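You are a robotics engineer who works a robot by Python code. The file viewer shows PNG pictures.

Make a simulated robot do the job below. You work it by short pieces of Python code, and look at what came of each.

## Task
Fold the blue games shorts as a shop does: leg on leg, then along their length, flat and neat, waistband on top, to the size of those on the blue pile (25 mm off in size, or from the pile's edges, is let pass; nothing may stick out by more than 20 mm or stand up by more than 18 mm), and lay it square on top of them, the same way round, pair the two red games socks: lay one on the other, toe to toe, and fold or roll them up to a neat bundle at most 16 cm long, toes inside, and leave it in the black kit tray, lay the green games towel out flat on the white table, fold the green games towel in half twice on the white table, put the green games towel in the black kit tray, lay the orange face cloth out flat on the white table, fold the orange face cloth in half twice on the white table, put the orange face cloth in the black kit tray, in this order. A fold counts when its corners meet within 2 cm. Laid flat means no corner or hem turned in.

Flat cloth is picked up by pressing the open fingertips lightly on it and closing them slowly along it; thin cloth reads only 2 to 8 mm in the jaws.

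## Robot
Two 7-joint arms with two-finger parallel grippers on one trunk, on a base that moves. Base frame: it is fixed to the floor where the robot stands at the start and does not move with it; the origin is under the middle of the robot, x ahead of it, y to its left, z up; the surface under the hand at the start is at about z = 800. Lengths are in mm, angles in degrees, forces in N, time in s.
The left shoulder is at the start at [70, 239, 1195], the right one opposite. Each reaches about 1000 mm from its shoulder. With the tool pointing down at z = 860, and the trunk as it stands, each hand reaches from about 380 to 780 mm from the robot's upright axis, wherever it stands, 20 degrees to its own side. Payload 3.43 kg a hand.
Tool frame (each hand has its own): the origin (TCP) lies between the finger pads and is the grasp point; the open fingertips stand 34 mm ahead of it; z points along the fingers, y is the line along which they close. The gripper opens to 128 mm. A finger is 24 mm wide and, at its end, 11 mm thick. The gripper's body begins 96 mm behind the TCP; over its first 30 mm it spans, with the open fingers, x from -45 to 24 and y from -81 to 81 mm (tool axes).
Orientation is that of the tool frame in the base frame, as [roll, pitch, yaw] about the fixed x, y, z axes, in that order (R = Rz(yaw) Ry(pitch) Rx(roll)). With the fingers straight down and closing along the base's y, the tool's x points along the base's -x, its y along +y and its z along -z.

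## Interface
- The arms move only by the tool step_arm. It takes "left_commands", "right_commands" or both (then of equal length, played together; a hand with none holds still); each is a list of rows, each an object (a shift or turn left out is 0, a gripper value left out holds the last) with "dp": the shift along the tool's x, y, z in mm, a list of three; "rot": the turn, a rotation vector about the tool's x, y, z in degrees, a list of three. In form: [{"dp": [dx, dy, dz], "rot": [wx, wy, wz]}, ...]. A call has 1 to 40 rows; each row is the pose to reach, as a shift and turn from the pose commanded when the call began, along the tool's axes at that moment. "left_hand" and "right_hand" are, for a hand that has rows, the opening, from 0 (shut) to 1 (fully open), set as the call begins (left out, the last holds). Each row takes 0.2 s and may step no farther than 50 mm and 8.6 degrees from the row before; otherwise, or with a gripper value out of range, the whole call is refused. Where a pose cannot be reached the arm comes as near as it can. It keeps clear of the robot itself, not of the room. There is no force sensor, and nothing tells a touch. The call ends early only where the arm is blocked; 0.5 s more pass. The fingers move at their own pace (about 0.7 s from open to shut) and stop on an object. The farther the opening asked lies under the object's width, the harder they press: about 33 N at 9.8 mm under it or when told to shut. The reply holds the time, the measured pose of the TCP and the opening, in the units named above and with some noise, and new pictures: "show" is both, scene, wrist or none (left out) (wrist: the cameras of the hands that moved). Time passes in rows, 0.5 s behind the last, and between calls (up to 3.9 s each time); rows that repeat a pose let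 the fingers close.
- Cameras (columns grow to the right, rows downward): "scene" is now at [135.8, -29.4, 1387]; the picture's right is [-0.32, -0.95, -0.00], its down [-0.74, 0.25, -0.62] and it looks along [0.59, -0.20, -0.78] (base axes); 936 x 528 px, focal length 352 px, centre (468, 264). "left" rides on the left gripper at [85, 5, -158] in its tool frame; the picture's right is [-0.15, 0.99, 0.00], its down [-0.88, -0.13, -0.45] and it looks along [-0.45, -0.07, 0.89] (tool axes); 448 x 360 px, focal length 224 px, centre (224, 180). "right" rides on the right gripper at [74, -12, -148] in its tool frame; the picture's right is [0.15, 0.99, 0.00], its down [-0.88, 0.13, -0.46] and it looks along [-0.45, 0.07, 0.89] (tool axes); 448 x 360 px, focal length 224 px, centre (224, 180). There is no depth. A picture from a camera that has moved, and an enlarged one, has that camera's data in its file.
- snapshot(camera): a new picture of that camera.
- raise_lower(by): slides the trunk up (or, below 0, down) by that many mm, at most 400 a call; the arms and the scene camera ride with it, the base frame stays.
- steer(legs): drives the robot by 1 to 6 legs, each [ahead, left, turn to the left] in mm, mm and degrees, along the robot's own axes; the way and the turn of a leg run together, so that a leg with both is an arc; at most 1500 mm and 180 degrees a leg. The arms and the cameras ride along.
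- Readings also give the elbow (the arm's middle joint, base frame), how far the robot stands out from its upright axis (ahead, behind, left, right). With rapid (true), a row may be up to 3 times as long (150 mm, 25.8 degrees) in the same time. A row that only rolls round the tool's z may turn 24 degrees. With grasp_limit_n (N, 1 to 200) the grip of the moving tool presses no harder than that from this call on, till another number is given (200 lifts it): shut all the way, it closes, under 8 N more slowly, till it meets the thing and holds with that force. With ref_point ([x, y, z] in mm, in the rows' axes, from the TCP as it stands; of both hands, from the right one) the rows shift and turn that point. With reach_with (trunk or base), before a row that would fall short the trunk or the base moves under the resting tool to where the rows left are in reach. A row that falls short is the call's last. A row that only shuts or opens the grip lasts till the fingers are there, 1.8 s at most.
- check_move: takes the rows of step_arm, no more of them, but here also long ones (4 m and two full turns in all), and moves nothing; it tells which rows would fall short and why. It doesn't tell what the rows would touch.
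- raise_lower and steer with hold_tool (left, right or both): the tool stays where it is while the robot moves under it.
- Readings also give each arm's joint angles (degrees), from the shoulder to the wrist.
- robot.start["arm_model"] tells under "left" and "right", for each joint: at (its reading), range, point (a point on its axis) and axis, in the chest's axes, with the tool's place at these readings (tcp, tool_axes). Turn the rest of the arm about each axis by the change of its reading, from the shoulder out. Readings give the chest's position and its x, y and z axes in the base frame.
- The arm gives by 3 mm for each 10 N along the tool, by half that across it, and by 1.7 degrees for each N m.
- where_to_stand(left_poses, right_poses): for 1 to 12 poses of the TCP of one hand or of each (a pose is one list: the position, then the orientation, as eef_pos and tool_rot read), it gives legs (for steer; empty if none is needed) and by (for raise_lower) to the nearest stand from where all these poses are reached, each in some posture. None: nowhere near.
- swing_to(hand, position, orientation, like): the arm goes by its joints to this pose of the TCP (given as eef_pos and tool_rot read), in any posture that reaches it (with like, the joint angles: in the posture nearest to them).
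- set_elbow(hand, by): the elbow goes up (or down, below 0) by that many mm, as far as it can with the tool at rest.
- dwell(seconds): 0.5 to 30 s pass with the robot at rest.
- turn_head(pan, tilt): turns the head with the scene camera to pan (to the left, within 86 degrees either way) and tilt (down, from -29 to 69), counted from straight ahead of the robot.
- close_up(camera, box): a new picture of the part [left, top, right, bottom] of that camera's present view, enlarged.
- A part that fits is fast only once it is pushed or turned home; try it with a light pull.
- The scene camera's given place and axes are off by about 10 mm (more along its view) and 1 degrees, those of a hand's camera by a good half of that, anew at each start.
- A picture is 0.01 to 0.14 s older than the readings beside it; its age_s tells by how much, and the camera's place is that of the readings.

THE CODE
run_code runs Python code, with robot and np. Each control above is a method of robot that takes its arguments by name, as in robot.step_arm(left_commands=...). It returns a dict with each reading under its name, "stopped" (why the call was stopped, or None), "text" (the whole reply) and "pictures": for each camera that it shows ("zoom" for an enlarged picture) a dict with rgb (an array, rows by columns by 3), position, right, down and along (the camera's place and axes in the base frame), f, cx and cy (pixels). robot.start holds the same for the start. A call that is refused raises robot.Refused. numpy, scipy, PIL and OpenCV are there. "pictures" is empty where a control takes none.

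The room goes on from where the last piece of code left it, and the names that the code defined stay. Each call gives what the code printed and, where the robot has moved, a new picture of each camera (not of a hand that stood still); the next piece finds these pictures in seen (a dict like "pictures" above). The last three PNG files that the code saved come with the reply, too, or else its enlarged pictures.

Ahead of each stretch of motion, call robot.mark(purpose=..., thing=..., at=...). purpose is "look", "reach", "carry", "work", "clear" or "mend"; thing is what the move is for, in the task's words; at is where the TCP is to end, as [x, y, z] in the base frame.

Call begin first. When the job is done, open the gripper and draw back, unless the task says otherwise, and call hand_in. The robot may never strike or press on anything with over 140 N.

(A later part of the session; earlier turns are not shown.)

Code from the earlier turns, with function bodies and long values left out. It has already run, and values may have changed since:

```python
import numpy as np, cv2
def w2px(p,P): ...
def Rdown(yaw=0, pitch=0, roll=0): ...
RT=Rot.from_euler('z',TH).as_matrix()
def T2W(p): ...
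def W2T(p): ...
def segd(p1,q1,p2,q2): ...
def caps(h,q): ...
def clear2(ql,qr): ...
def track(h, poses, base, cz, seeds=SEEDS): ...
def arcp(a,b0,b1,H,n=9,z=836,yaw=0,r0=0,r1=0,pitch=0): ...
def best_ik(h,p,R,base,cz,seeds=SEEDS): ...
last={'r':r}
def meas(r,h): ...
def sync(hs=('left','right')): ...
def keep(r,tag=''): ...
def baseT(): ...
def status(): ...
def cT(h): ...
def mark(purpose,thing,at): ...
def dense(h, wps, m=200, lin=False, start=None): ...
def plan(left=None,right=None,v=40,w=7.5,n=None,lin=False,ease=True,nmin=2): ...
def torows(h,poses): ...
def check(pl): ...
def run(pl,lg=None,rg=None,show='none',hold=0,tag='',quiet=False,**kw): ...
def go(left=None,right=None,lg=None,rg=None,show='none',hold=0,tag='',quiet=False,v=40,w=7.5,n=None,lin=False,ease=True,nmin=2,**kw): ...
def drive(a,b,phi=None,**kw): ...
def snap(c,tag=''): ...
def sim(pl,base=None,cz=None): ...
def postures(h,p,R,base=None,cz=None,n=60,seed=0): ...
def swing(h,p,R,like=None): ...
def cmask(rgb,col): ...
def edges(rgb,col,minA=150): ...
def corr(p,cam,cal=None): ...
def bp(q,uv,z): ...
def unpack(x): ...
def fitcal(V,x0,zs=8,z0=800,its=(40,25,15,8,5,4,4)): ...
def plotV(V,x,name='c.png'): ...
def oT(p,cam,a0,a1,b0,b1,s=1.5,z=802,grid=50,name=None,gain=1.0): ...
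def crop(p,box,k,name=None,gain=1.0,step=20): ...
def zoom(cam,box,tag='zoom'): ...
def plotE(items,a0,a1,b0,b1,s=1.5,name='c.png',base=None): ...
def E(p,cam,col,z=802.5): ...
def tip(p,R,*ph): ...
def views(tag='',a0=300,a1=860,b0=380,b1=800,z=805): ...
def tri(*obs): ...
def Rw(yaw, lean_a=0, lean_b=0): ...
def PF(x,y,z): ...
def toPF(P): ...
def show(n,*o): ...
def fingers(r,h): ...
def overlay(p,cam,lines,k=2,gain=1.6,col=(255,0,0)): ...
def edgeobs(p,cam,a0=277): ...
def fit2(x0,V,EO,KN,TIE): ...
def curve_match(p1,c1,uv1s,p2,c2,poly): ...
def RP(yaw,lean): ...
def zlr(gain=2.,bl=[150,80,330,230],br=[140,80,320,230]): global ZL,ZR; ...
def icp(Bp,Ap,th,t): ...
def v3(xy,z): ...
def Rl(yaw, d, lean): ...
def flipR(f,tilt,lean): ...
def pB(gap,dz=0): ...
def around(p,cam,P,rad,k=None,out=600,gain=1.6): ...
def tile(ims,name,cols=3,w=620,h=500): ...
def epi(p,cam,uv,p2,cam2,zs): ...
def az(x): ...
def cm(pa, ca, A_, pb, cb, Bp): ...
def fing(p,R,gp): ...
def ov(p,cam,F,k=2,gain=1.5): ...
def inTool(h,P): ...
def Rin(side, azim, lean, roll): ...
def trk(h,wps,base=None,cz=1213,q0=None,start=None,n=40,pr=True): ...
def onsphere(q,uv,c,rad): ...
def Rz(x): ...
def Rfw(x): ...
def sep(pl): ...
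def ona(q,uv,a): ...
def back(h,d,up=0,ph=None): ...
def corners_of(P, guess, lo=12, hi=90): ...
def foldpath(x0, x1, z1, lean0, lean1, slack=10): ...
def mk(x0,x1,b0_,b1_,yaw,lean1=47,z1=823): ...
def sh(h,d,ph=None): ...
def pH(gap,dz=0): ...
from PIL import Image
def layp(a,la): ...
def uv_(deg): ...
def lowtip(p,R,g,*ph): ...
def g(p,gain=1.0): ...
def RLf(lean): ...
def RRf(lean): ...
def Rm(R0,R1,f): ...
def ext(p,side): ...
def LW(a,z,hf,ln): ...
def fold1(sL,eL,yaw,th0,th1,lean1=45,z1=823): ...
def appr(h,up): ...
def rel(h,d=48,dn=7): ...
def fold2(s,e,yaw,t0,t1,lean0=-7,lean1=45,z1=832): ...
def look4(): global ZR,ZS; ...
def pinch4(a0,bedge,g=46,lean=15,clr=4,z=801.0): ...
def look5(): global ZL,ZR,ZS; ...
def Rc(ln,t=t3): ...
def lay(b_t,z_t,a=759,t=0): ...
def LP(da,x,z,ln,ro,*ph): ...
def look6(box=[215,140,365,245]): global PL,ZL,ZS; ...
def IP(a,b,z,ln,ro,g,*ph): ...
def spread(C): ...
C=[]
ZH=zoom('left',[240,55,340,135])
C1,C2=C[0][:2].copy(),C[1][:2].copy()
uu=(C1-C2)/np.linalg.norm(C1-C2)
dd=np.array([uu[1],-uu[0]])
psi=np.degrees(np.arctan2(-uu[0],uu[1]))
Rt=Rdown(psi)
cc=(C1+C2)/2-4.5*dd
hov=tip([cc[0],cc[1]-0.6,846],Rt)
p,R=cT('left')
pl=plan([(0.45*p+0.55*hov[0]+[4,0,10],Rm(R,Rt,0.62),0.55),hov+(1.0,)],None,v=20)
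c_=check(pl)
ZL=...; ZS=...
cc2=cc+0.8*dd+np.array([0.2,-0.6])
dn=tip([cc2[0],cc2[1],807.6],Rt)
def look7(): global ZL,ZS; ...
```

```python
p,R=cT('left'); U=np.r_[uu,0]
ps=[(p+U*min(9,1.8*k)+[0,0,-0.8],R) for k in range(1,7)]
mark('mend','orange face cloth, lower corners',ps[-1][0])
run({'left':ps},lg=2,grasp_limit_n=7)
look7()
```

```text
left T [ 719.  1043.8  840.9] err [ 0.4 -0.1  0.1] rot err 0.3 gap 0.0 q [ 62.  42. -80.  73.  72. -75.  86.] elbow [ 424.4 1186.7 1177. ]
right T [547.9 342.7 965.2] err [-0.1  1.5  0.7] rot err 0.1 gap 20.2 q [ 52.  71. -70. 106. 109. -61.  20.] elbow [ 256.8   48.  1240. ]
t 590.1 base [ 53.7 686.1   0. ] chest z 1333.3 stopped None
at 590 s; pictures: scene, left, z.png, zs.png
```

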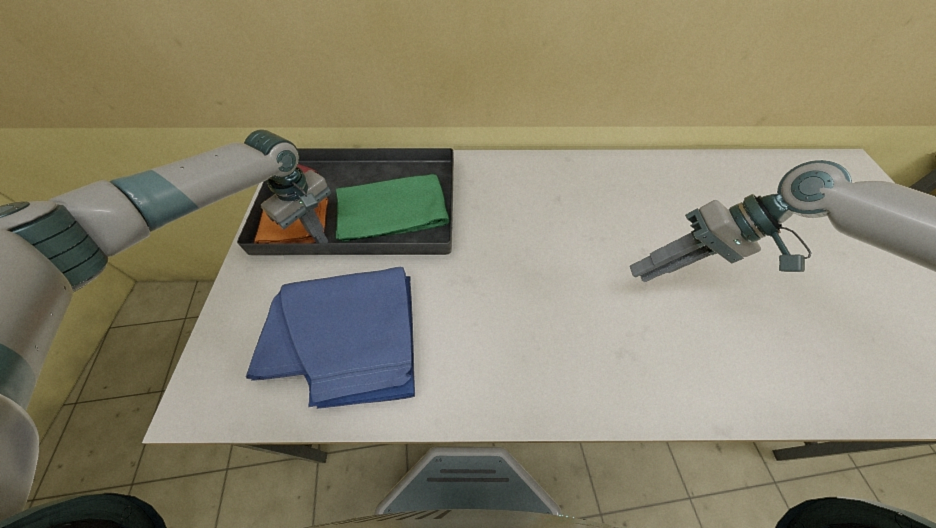

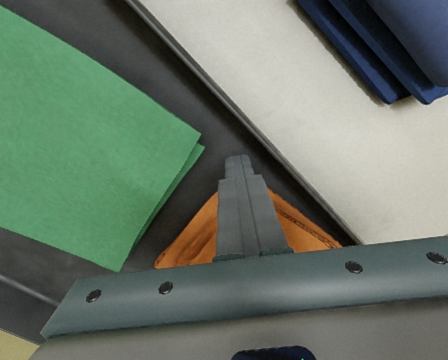

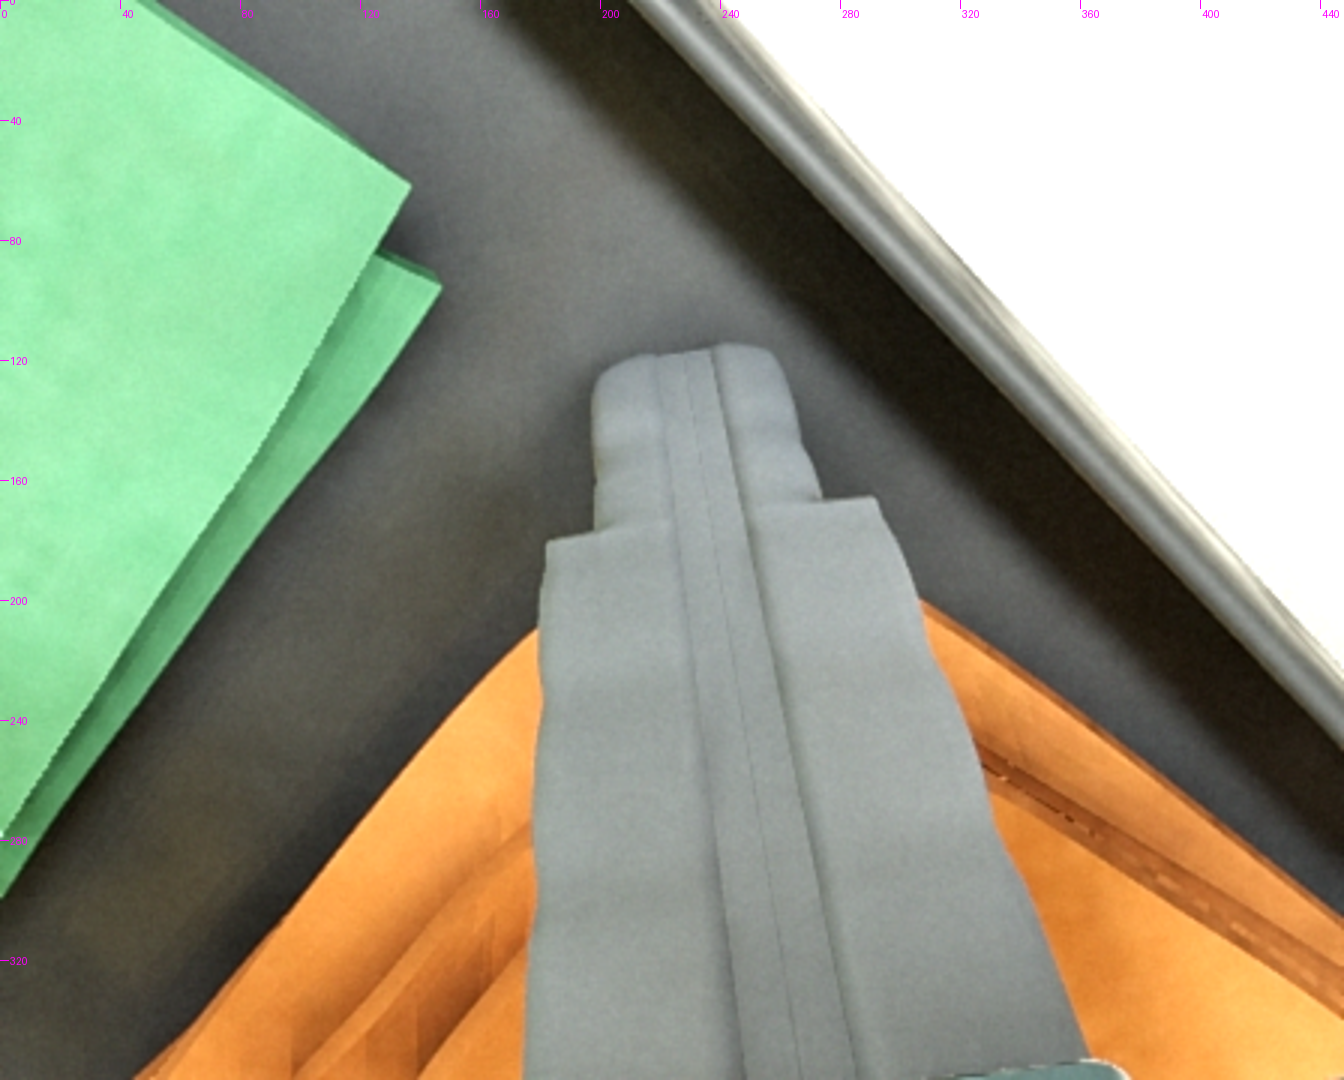

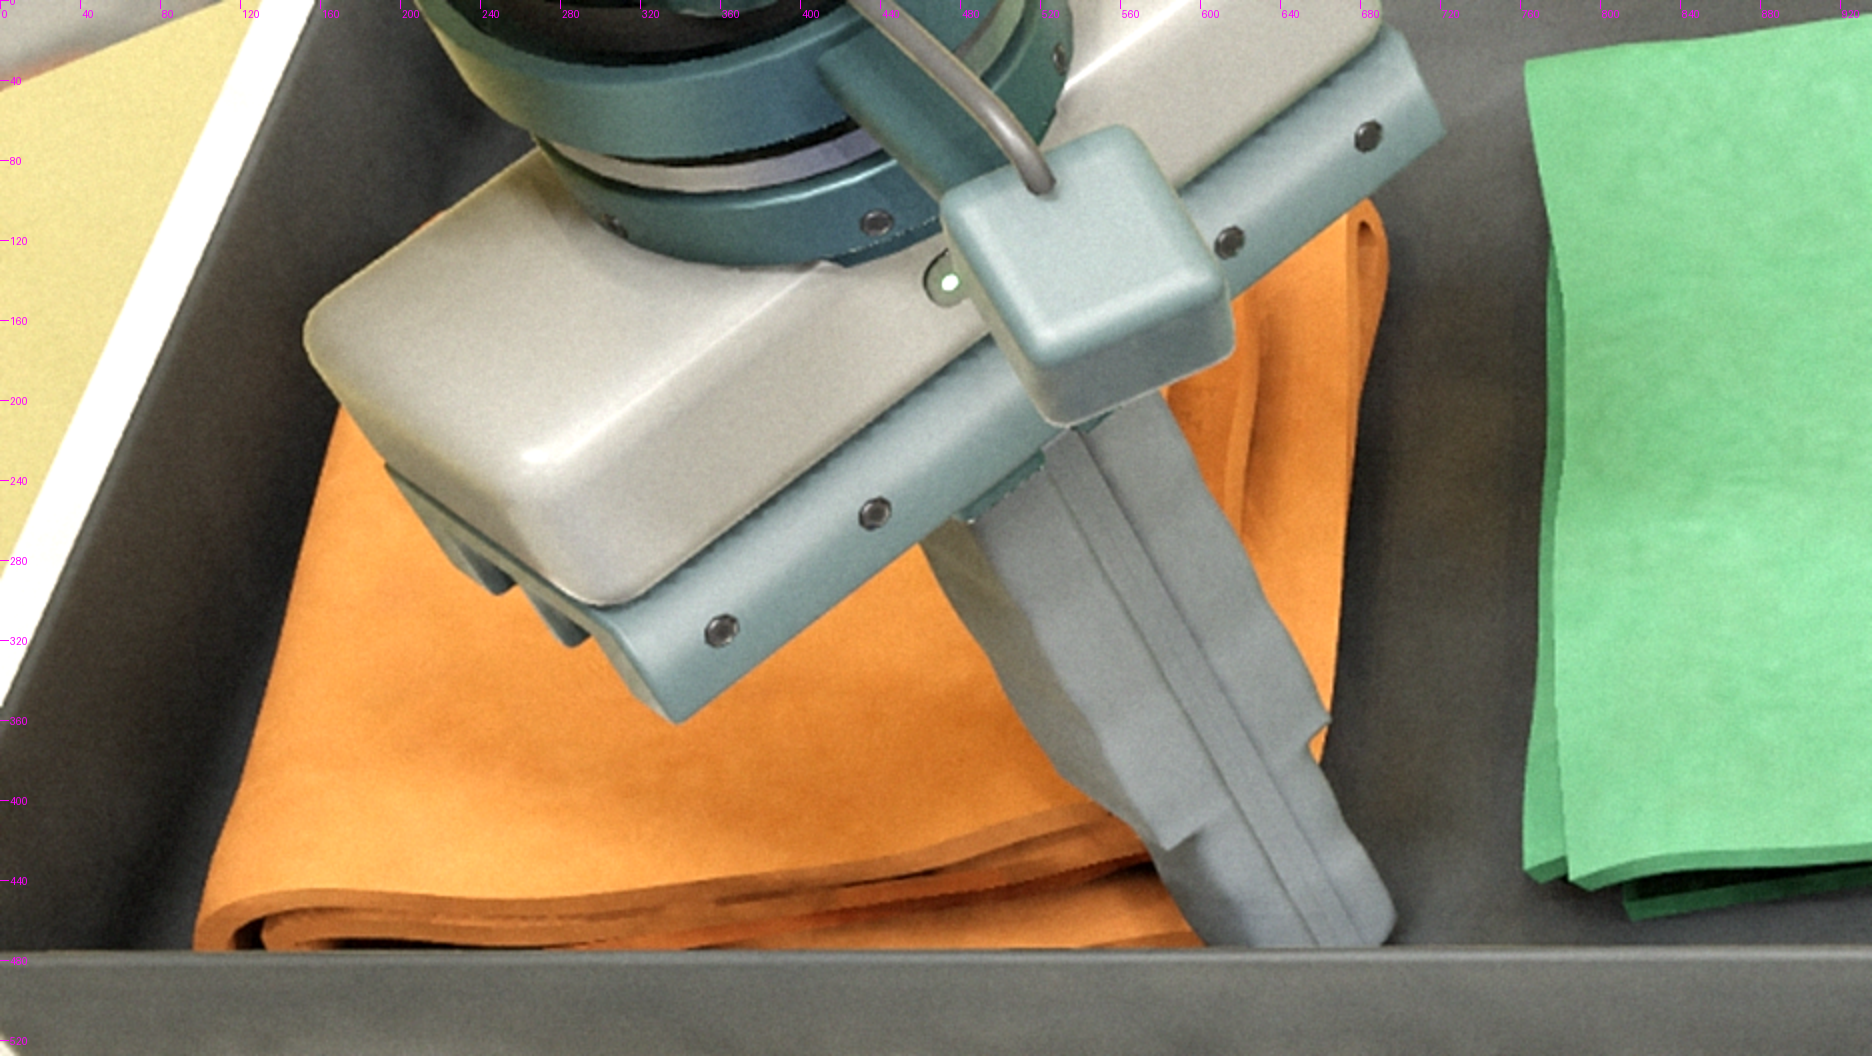

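```python
p,R=cT('left')
R5=Rl(10,az(100),13)
hov5=tip([768,1070,868],R5)
pl=plan([(p+[0,0,22],R,0.25),(p+[12,5,48],Rm(R,R5,0.3),0.55),hov5+(1.0,)],None,v=20)
print(len(pl['left'])); c_=check(pl)
def look8():
    global ZL,ZS
    ZL=zoom('left',[130,50,370,243]); crop(ZL,(0,0,448,360),3,'z.png',gain=1.4,step=40)
    ZS=zoom('scene',[245,185,355,250]); crop(ZS,(0,0,936,528),2,'zs.png',gain=1.5,step=40)
if 'every row' in c_['text']:
    mark('mend','orange face cloth, upper layers',hov5[0])
    run({'left':pl['left'][:3]},quiet=True)
    run({'left':pl['left'][3:]},lg=38)
    look8()
```

```text
12
every row is in reach
left T [ 768.6 1063.4  900.4] err [-0.8  1.  -0.7] rot err 0.1 gap 38.1 q [ 72.  35. -87.  64.  70. -84.  41.] elbow [ 473.1 1143.9 1219. ]
right T [548.  342.6 965.2] err [-0.1  1.4  0.7] rot err 0.1 gap 20.2 q [ 52.  71. -70. 106. 109. -60.  20.] elbow [ 256.8   48.  1240. ]
t 593.6 base [ 53.7 686.1   0. ] chest z 1333.6 stopped None
at 594 s; pictures: scene, left, z.png, zs.png
```

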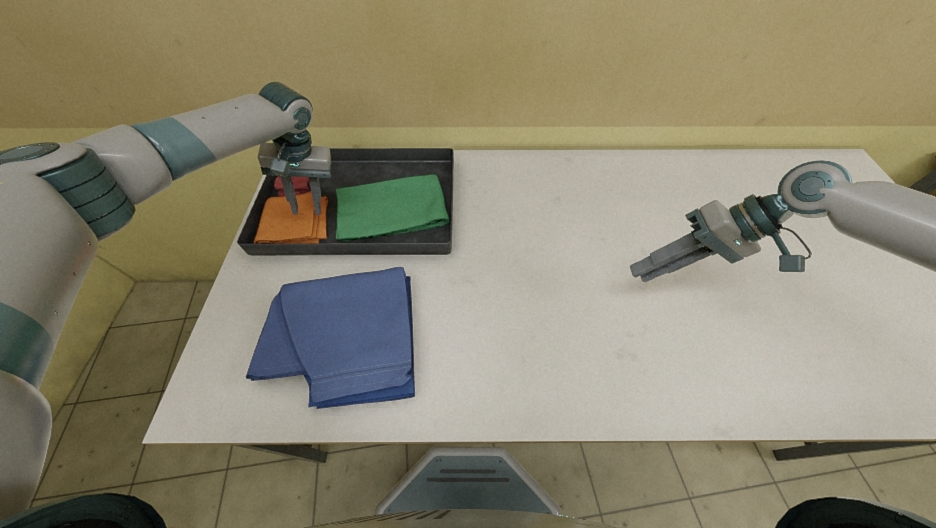

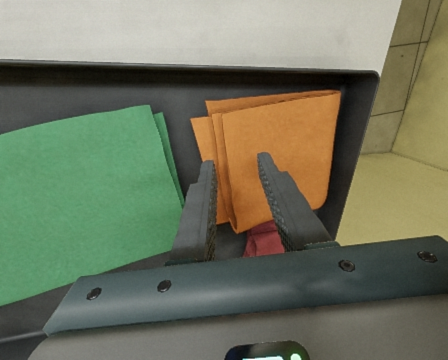

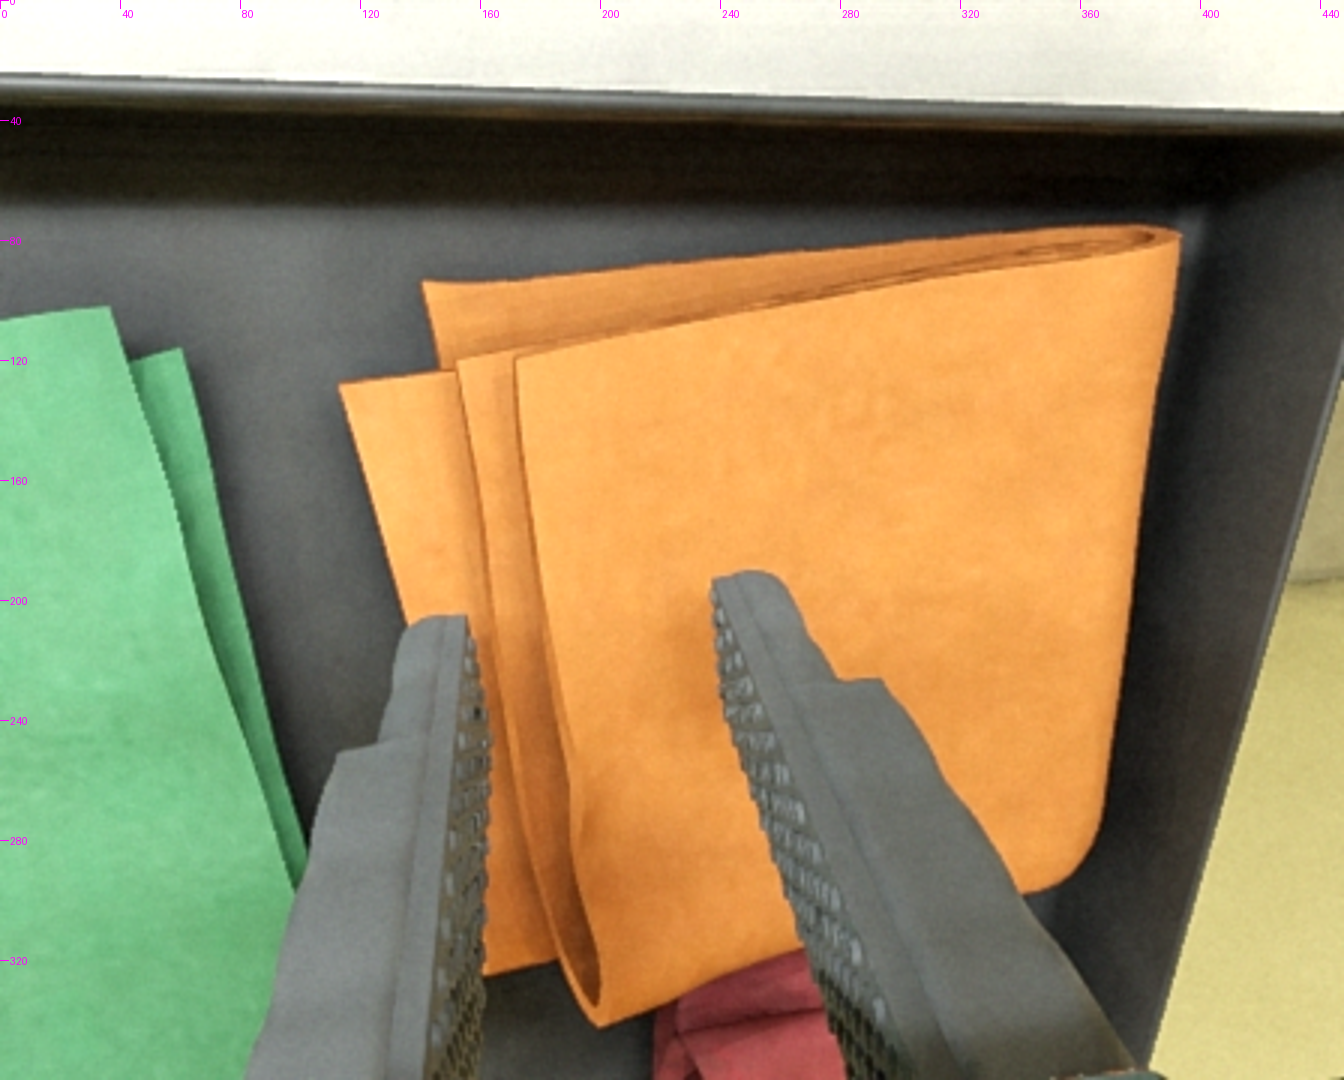

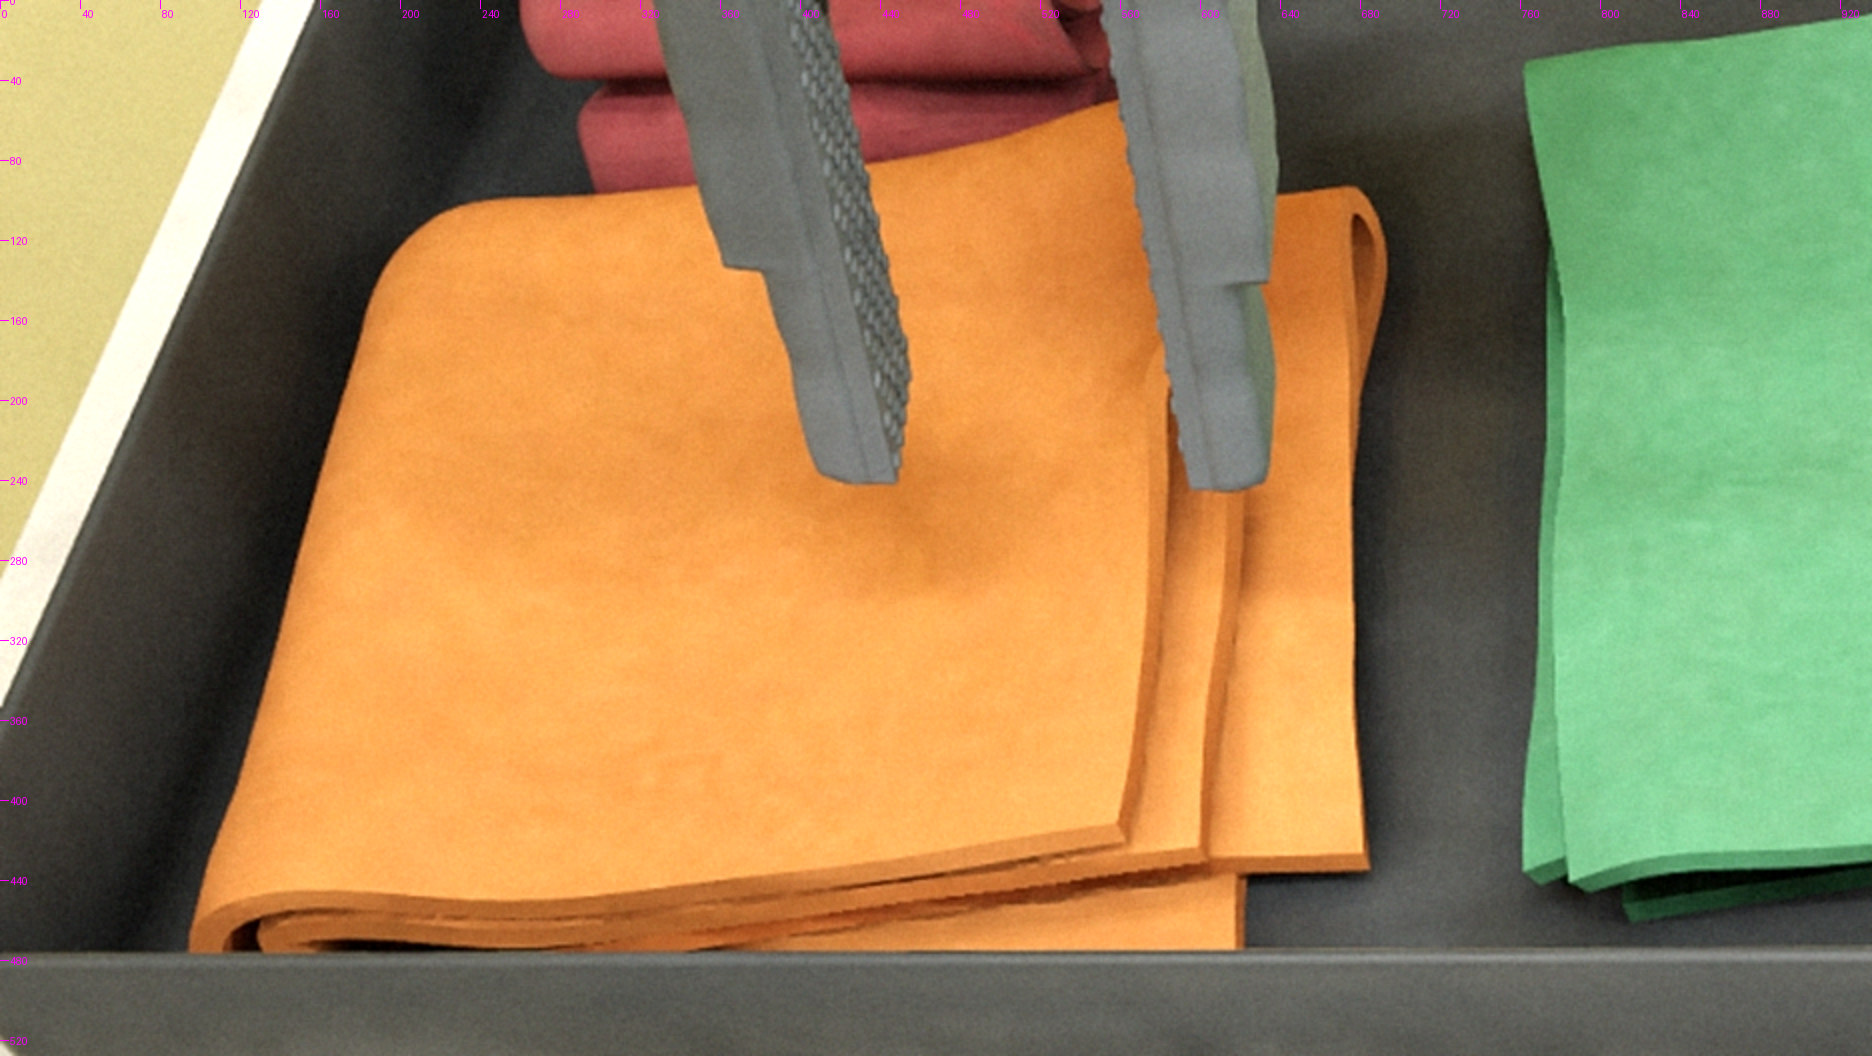

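```python
qL=corr(ZL,'left')
C=[bp(qL,(141.5,94),809.5)]; print('L1',C[0].round(1))
for nm,us,ul in(('L2',(683,430),(113.5,128)),('L3',(601,427),(152.5,120)),('L4',(561,416),(172,119))):
    X,e=tri((ZS,'scene',us),(ZL,'left',ul)); C.append(X); print(nm,X.round(1),round(e,1))
spread(C)
print('hinge near',tri((ZL,'left',(393,79)),(ZS,'scene',(97,462))))
print('L34 loop',bp(qL,(200,340),846).round(), 'L12',bp(corr(ZS,'scene'),(680,98),821).round())
oT(ZL,'left',670,900,990,1230,s=4.5,z=818,grid=20,name='o.png',gain=1.3)
```

```text
L1 [ 713.  1052.3  809.5]
L2 [ 731.2 1035.7  810.4] 0.5
L3 [ 725.8 1056.4  818.9] 0.4
L4 [ 724.4 1065.6  826.1] 0.5
[[ 0.  24.6 13.4 17.5]
 [24.6  0.  21.3 30.6]
 [13.4 21.3  0.   9.3]
 [17.5 30.6  9.3  0. ]]
hinge near (array([ 702.8, 1193.9,  831.4]), np.float64(0.37597020038866213))
L34 loop [ 857. 1082.  846.] L12 [ 860. 1061.  821.]
at 594 s; pictures: o.png
```

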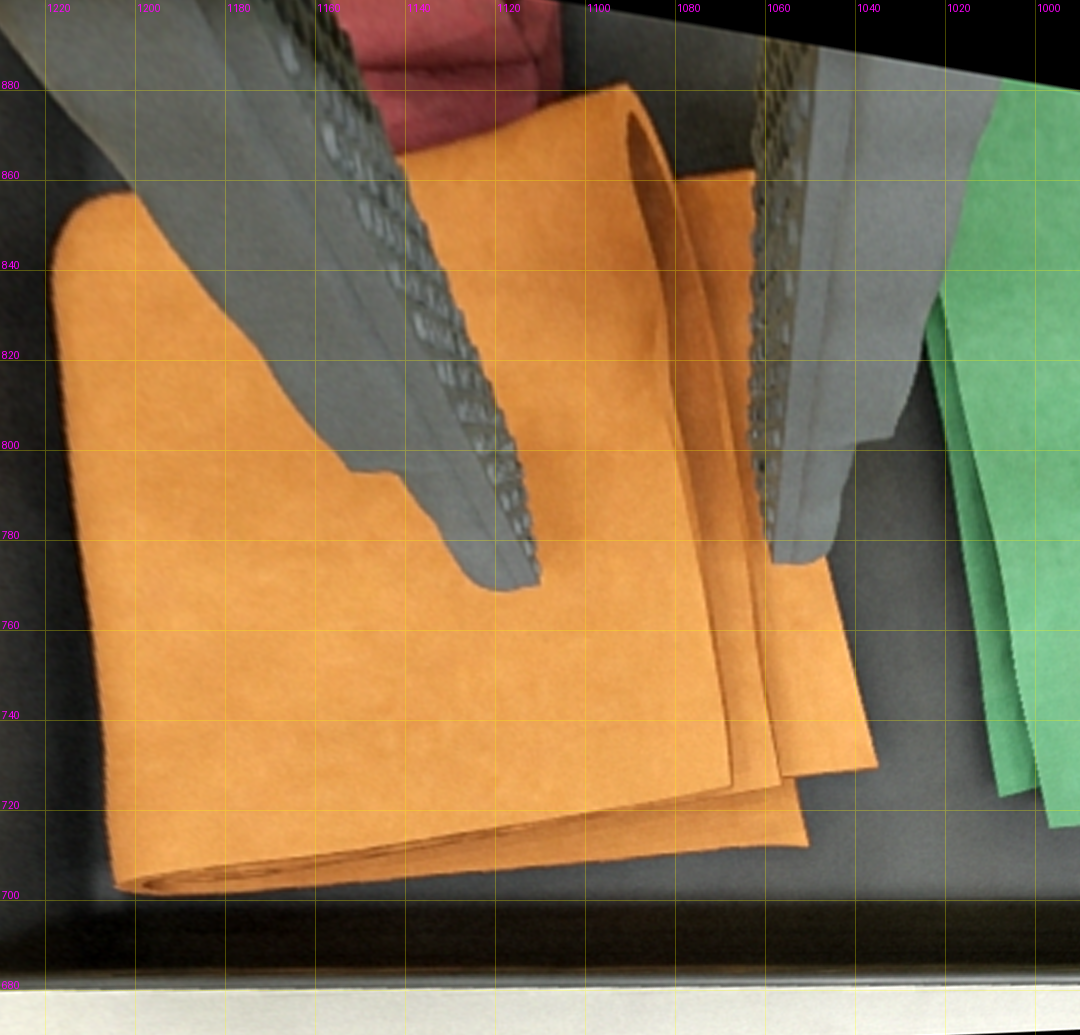

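```python
ZLb=zoom('left',[180,105,270,177]); crop(ZLb,(0,0,448,360),3,'z.png',gain=1.4,step=20)
ZSb=zoom('scene',[290,207,350,241]); crop(ZSb,(0,0,936,528),2,'zs.png',gain=1.5,step=20)
```

```text
at 594 s; pictures: z.png, zs.png
```

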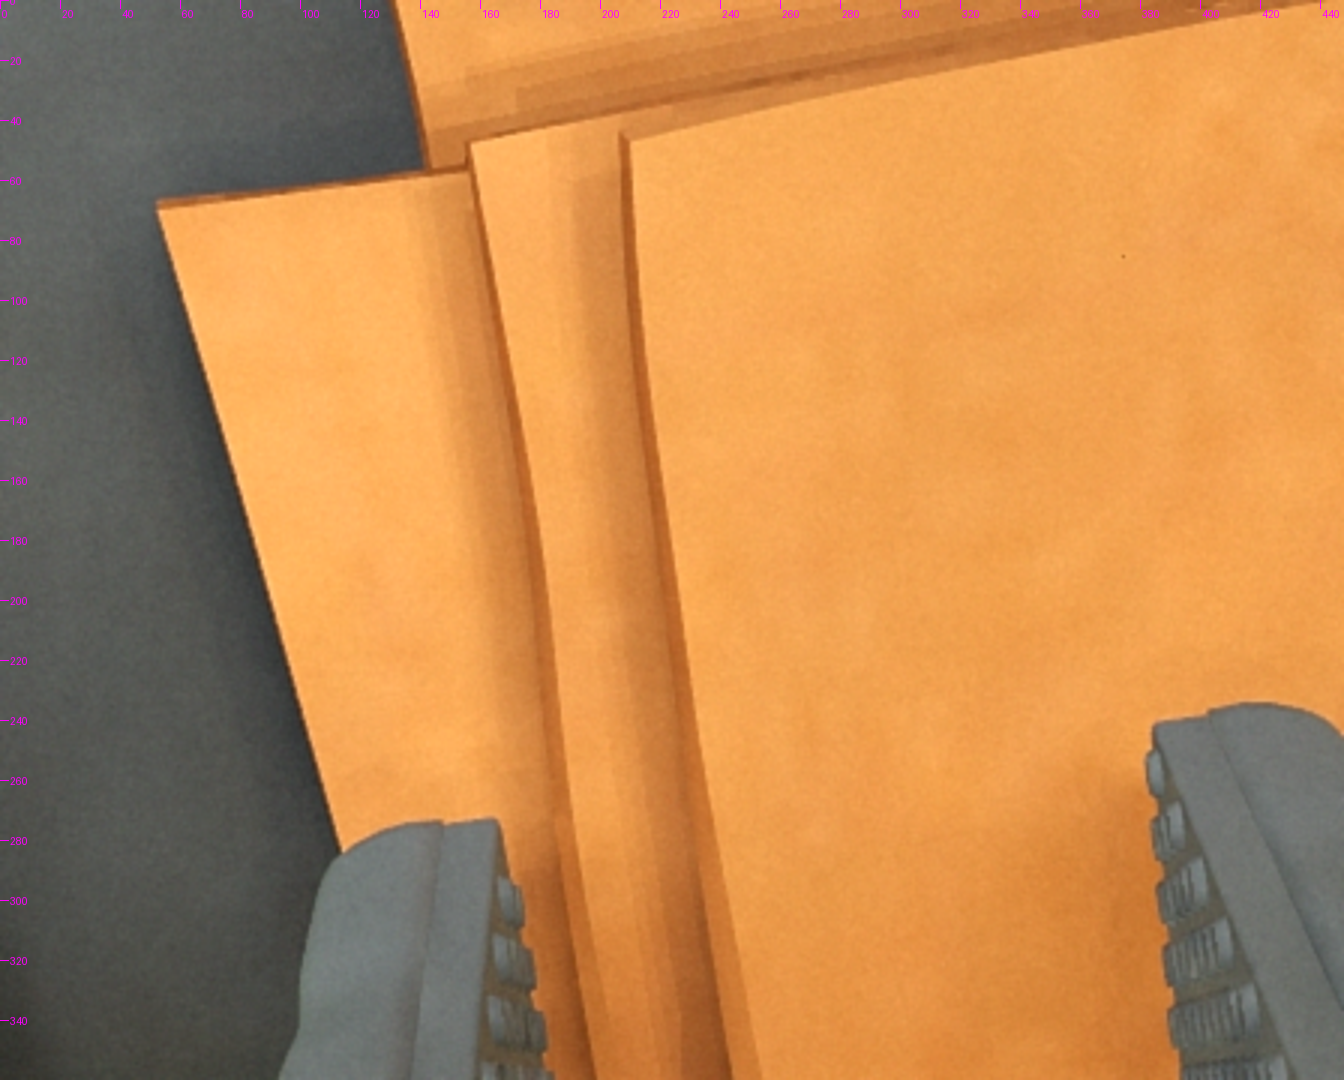

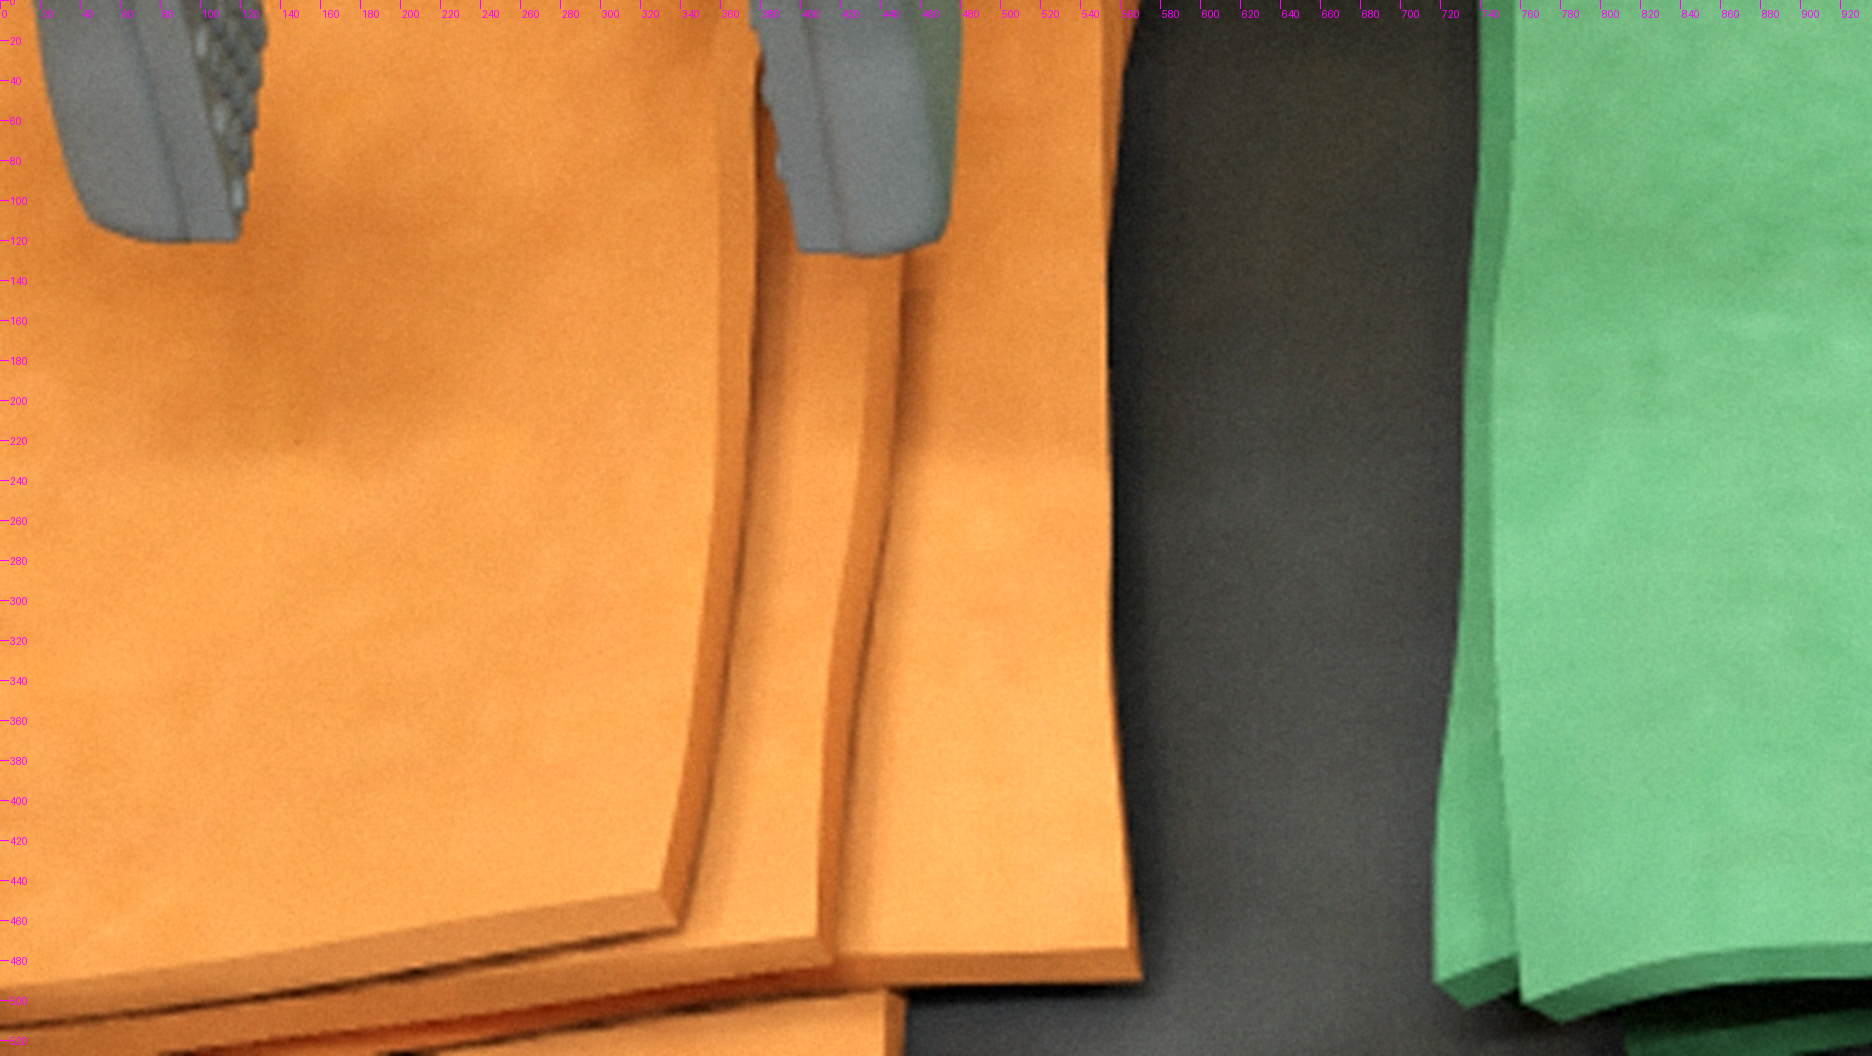

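```python
print('L4 top'); cm(ZLb,'left',[(210,47),(213,100),(221,160),(230,220),(241,280),(252,345)],ZSb,'scene',[(330,444),(341,390),(350,320),(356,250),(359,180),(360,100),(358,40),(356,0)])
print('L3 top'); cm(ZLb,'left',[(157,48),(167,100),(178,160),(185,220),(191,280),(204,345)],ZSb,'scene',[(409,467),(409,410),(413,350),(423,280),(432,220),(434,160),(434,128)])
print('L2 top'); cm(ZLb,'left',[(53,70),(68,120),(85,180),(102,240),(113,280)],ZSb,'scene',[(565,473),(560,400),(556,340),(556,260),(553,180),(551,100),(550,0)])
```

```text
L4 top
(210, 47) [([724.0, 1065.0, 829.0], 0.3)]
(213, 100) [([735.0, 1067.0, 827.0], 0.0)]
(221, 160) [([748.0, 1069.0, 826.0], 0.0)]
(230, 220) [([761.0, 1071.0, 825.0], 0.0)]
(241, 280) [([775.0, 1074.0, 825.0], 0.0)]
(252, 345) [([790.0, 1077.0, 827.0], 0.0)]
L3 top
(157, 48) [([726.0, 1056.0, 821.0], 0.3)]
(167, 100) [([736.0, 1058.0, 820.0], 0.0)]
(178, 160) [([749.0, 1061.0, 820.0], 0.0)]
(185, 220) [([762.0, 1062.0, 821.0], 0.0)]
(191, 280) [([776.0, 1064.0, 821.0], 0.0)]
(204, 345) [([791.0, 1067.0, 822.0], 0.0)]
L2 top
(53, 70) [([731.0, 1035.0, 812.0], 0.4)]
(68, 120) [([742.0, 1039.0, 810.0], 0.0)]
(85, 180) [([755.0, 1042.0, 812.0], 0.0)]
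(102, 240) [([769.0, 1045.0, 811.0], 0.0)]
(113, 280) [([778.0, 1048.0, 811.0], 0.0)]
at 594 s; pictures: none, as the robot has not moved
```

```python
t6=9.5; u6=np.r_[az(90+t6),0]; R6=Rl(t6,az(90+t6),5)
o=np.array([786,1066.0,817.3])-4*u6+np.array([0.8,-1.0,0.7])
P6=tip(o+19*R6[:,1],R6)
mark('mend','orange face cloth, upper two layers',P6[0])
go([(P6[0]+[-1,0,20],R6,0.65),P6+(1.0,)],None,v=15,hold=1)
def look9(box=[245,185,355,250]):
    global ZL,ZS
    ZL=zoom('left',[160,90,320,219]); crop(ZL,(0,0,448,360),3,'z.png',gain=1.4,step=40)
    ZS=zoom('scene',box); crop(ZS,(0,0,936,528),2,'zs.png',gain=1.5,step=40)
look9([275,195,345,240])
p,R=meas(last['r'],'left'); p=W2T(p); R=RT.T@R; print(p+34*R[:,2]-19*R[:,1],p+34*R[:,2]+19*R[:,1])
```

```text
left T [ 785.  1077.7  853.7] err [0.2 0.9 0.2] rot err 0.2 gap 38.1 q [ 68.  34. -85.  52.  75. -75.  30.] elbow [ 471.3 1133.2 1195. ]
right T [548.1 342.7 965.1] err [0.1 1.5 0.6] rot err 0.1 gap 20.2 q [ 52.  71. -70. 106. 109. -60.  20.] elbow [ 256.8   48.  1240. ]
t 595.0 base [ 53.7 686.1   0. ] chest z 1333.8 stopped None
[ 787.5 1061.8  818.2] [ 781.3 1099.2  821.4]
at 595 s; pictures: scene, left, z.png, zs.png
```

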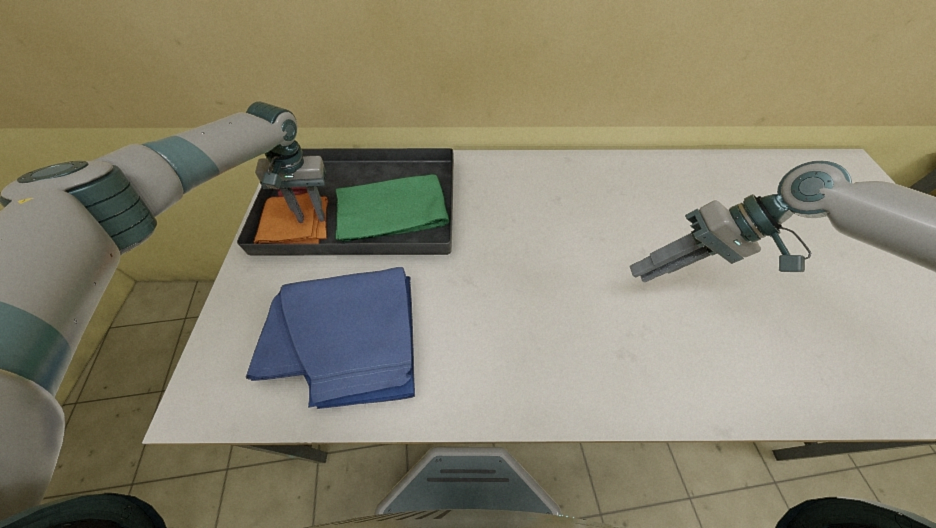

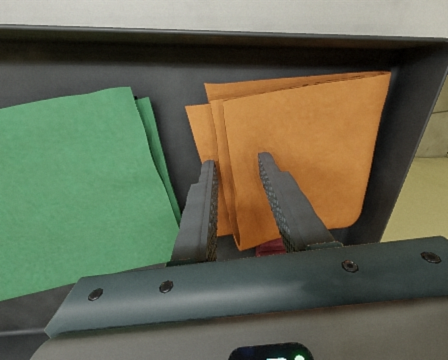

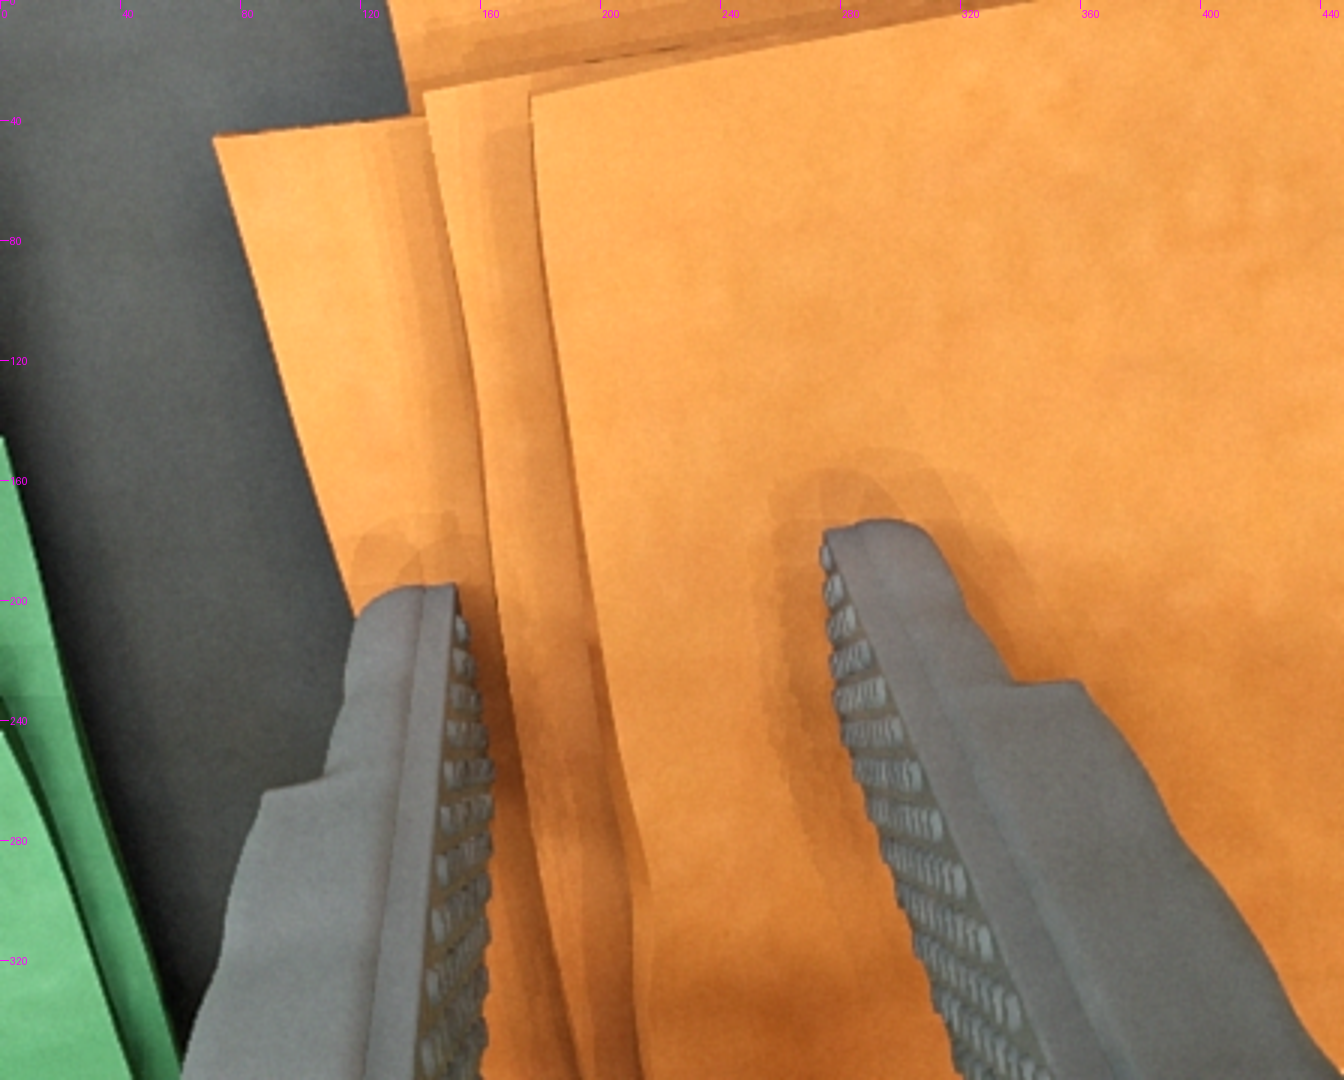

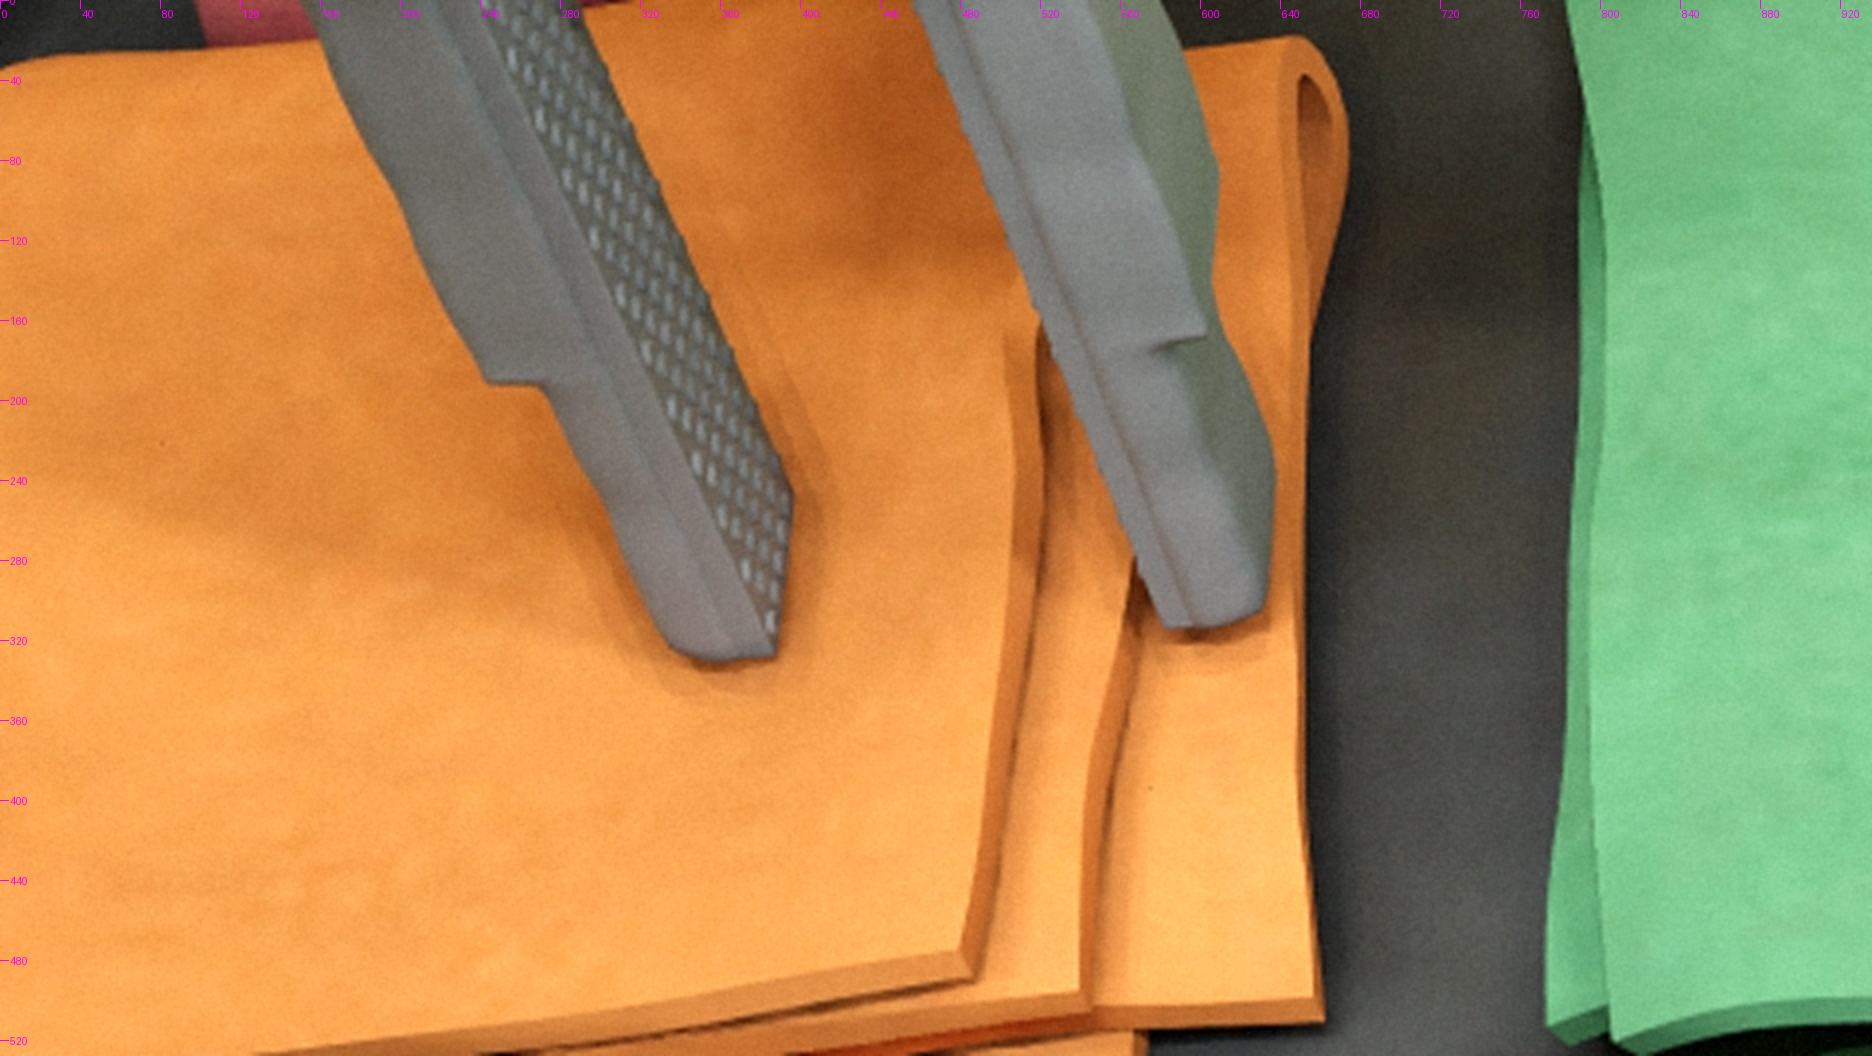

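```python
p,R=cT('left')
ps=[(p+u6*min(13.5,1.9*k)+[0,0,-1.6+0.6*min(1,max(0,(k-3)/4))],R) for k in range(1,10)]
mark('mend','orange face cloth, upper two layers',ps[-1][0])
run({'left':ps},lg=0,grasp_limit_n=7)
look9([265,190,355,245])
```

```text
left T [ 782.5 1091.5  852.5] err [-0.1  1.4 -0. ] rot err 0.2 gap 10.5 q [ 68.  34. -84.  51.  75. -75.  28.] elbow [ 468.  1138.3 1195. ]
right T [548.  342.6 965.2] err [-0.1  1.4  0.7] rot err 0.1 gap 20.2 q [ 52.  71. -70. 106. 109. -60.  20.] elbow [ 256.8   48.  1240. ]
t 597.3 base [ 53.7 686.1   0. ] chest z 1333.8 stopped None
at 597 s; pictures: scene, left, z.png, zs.png
```

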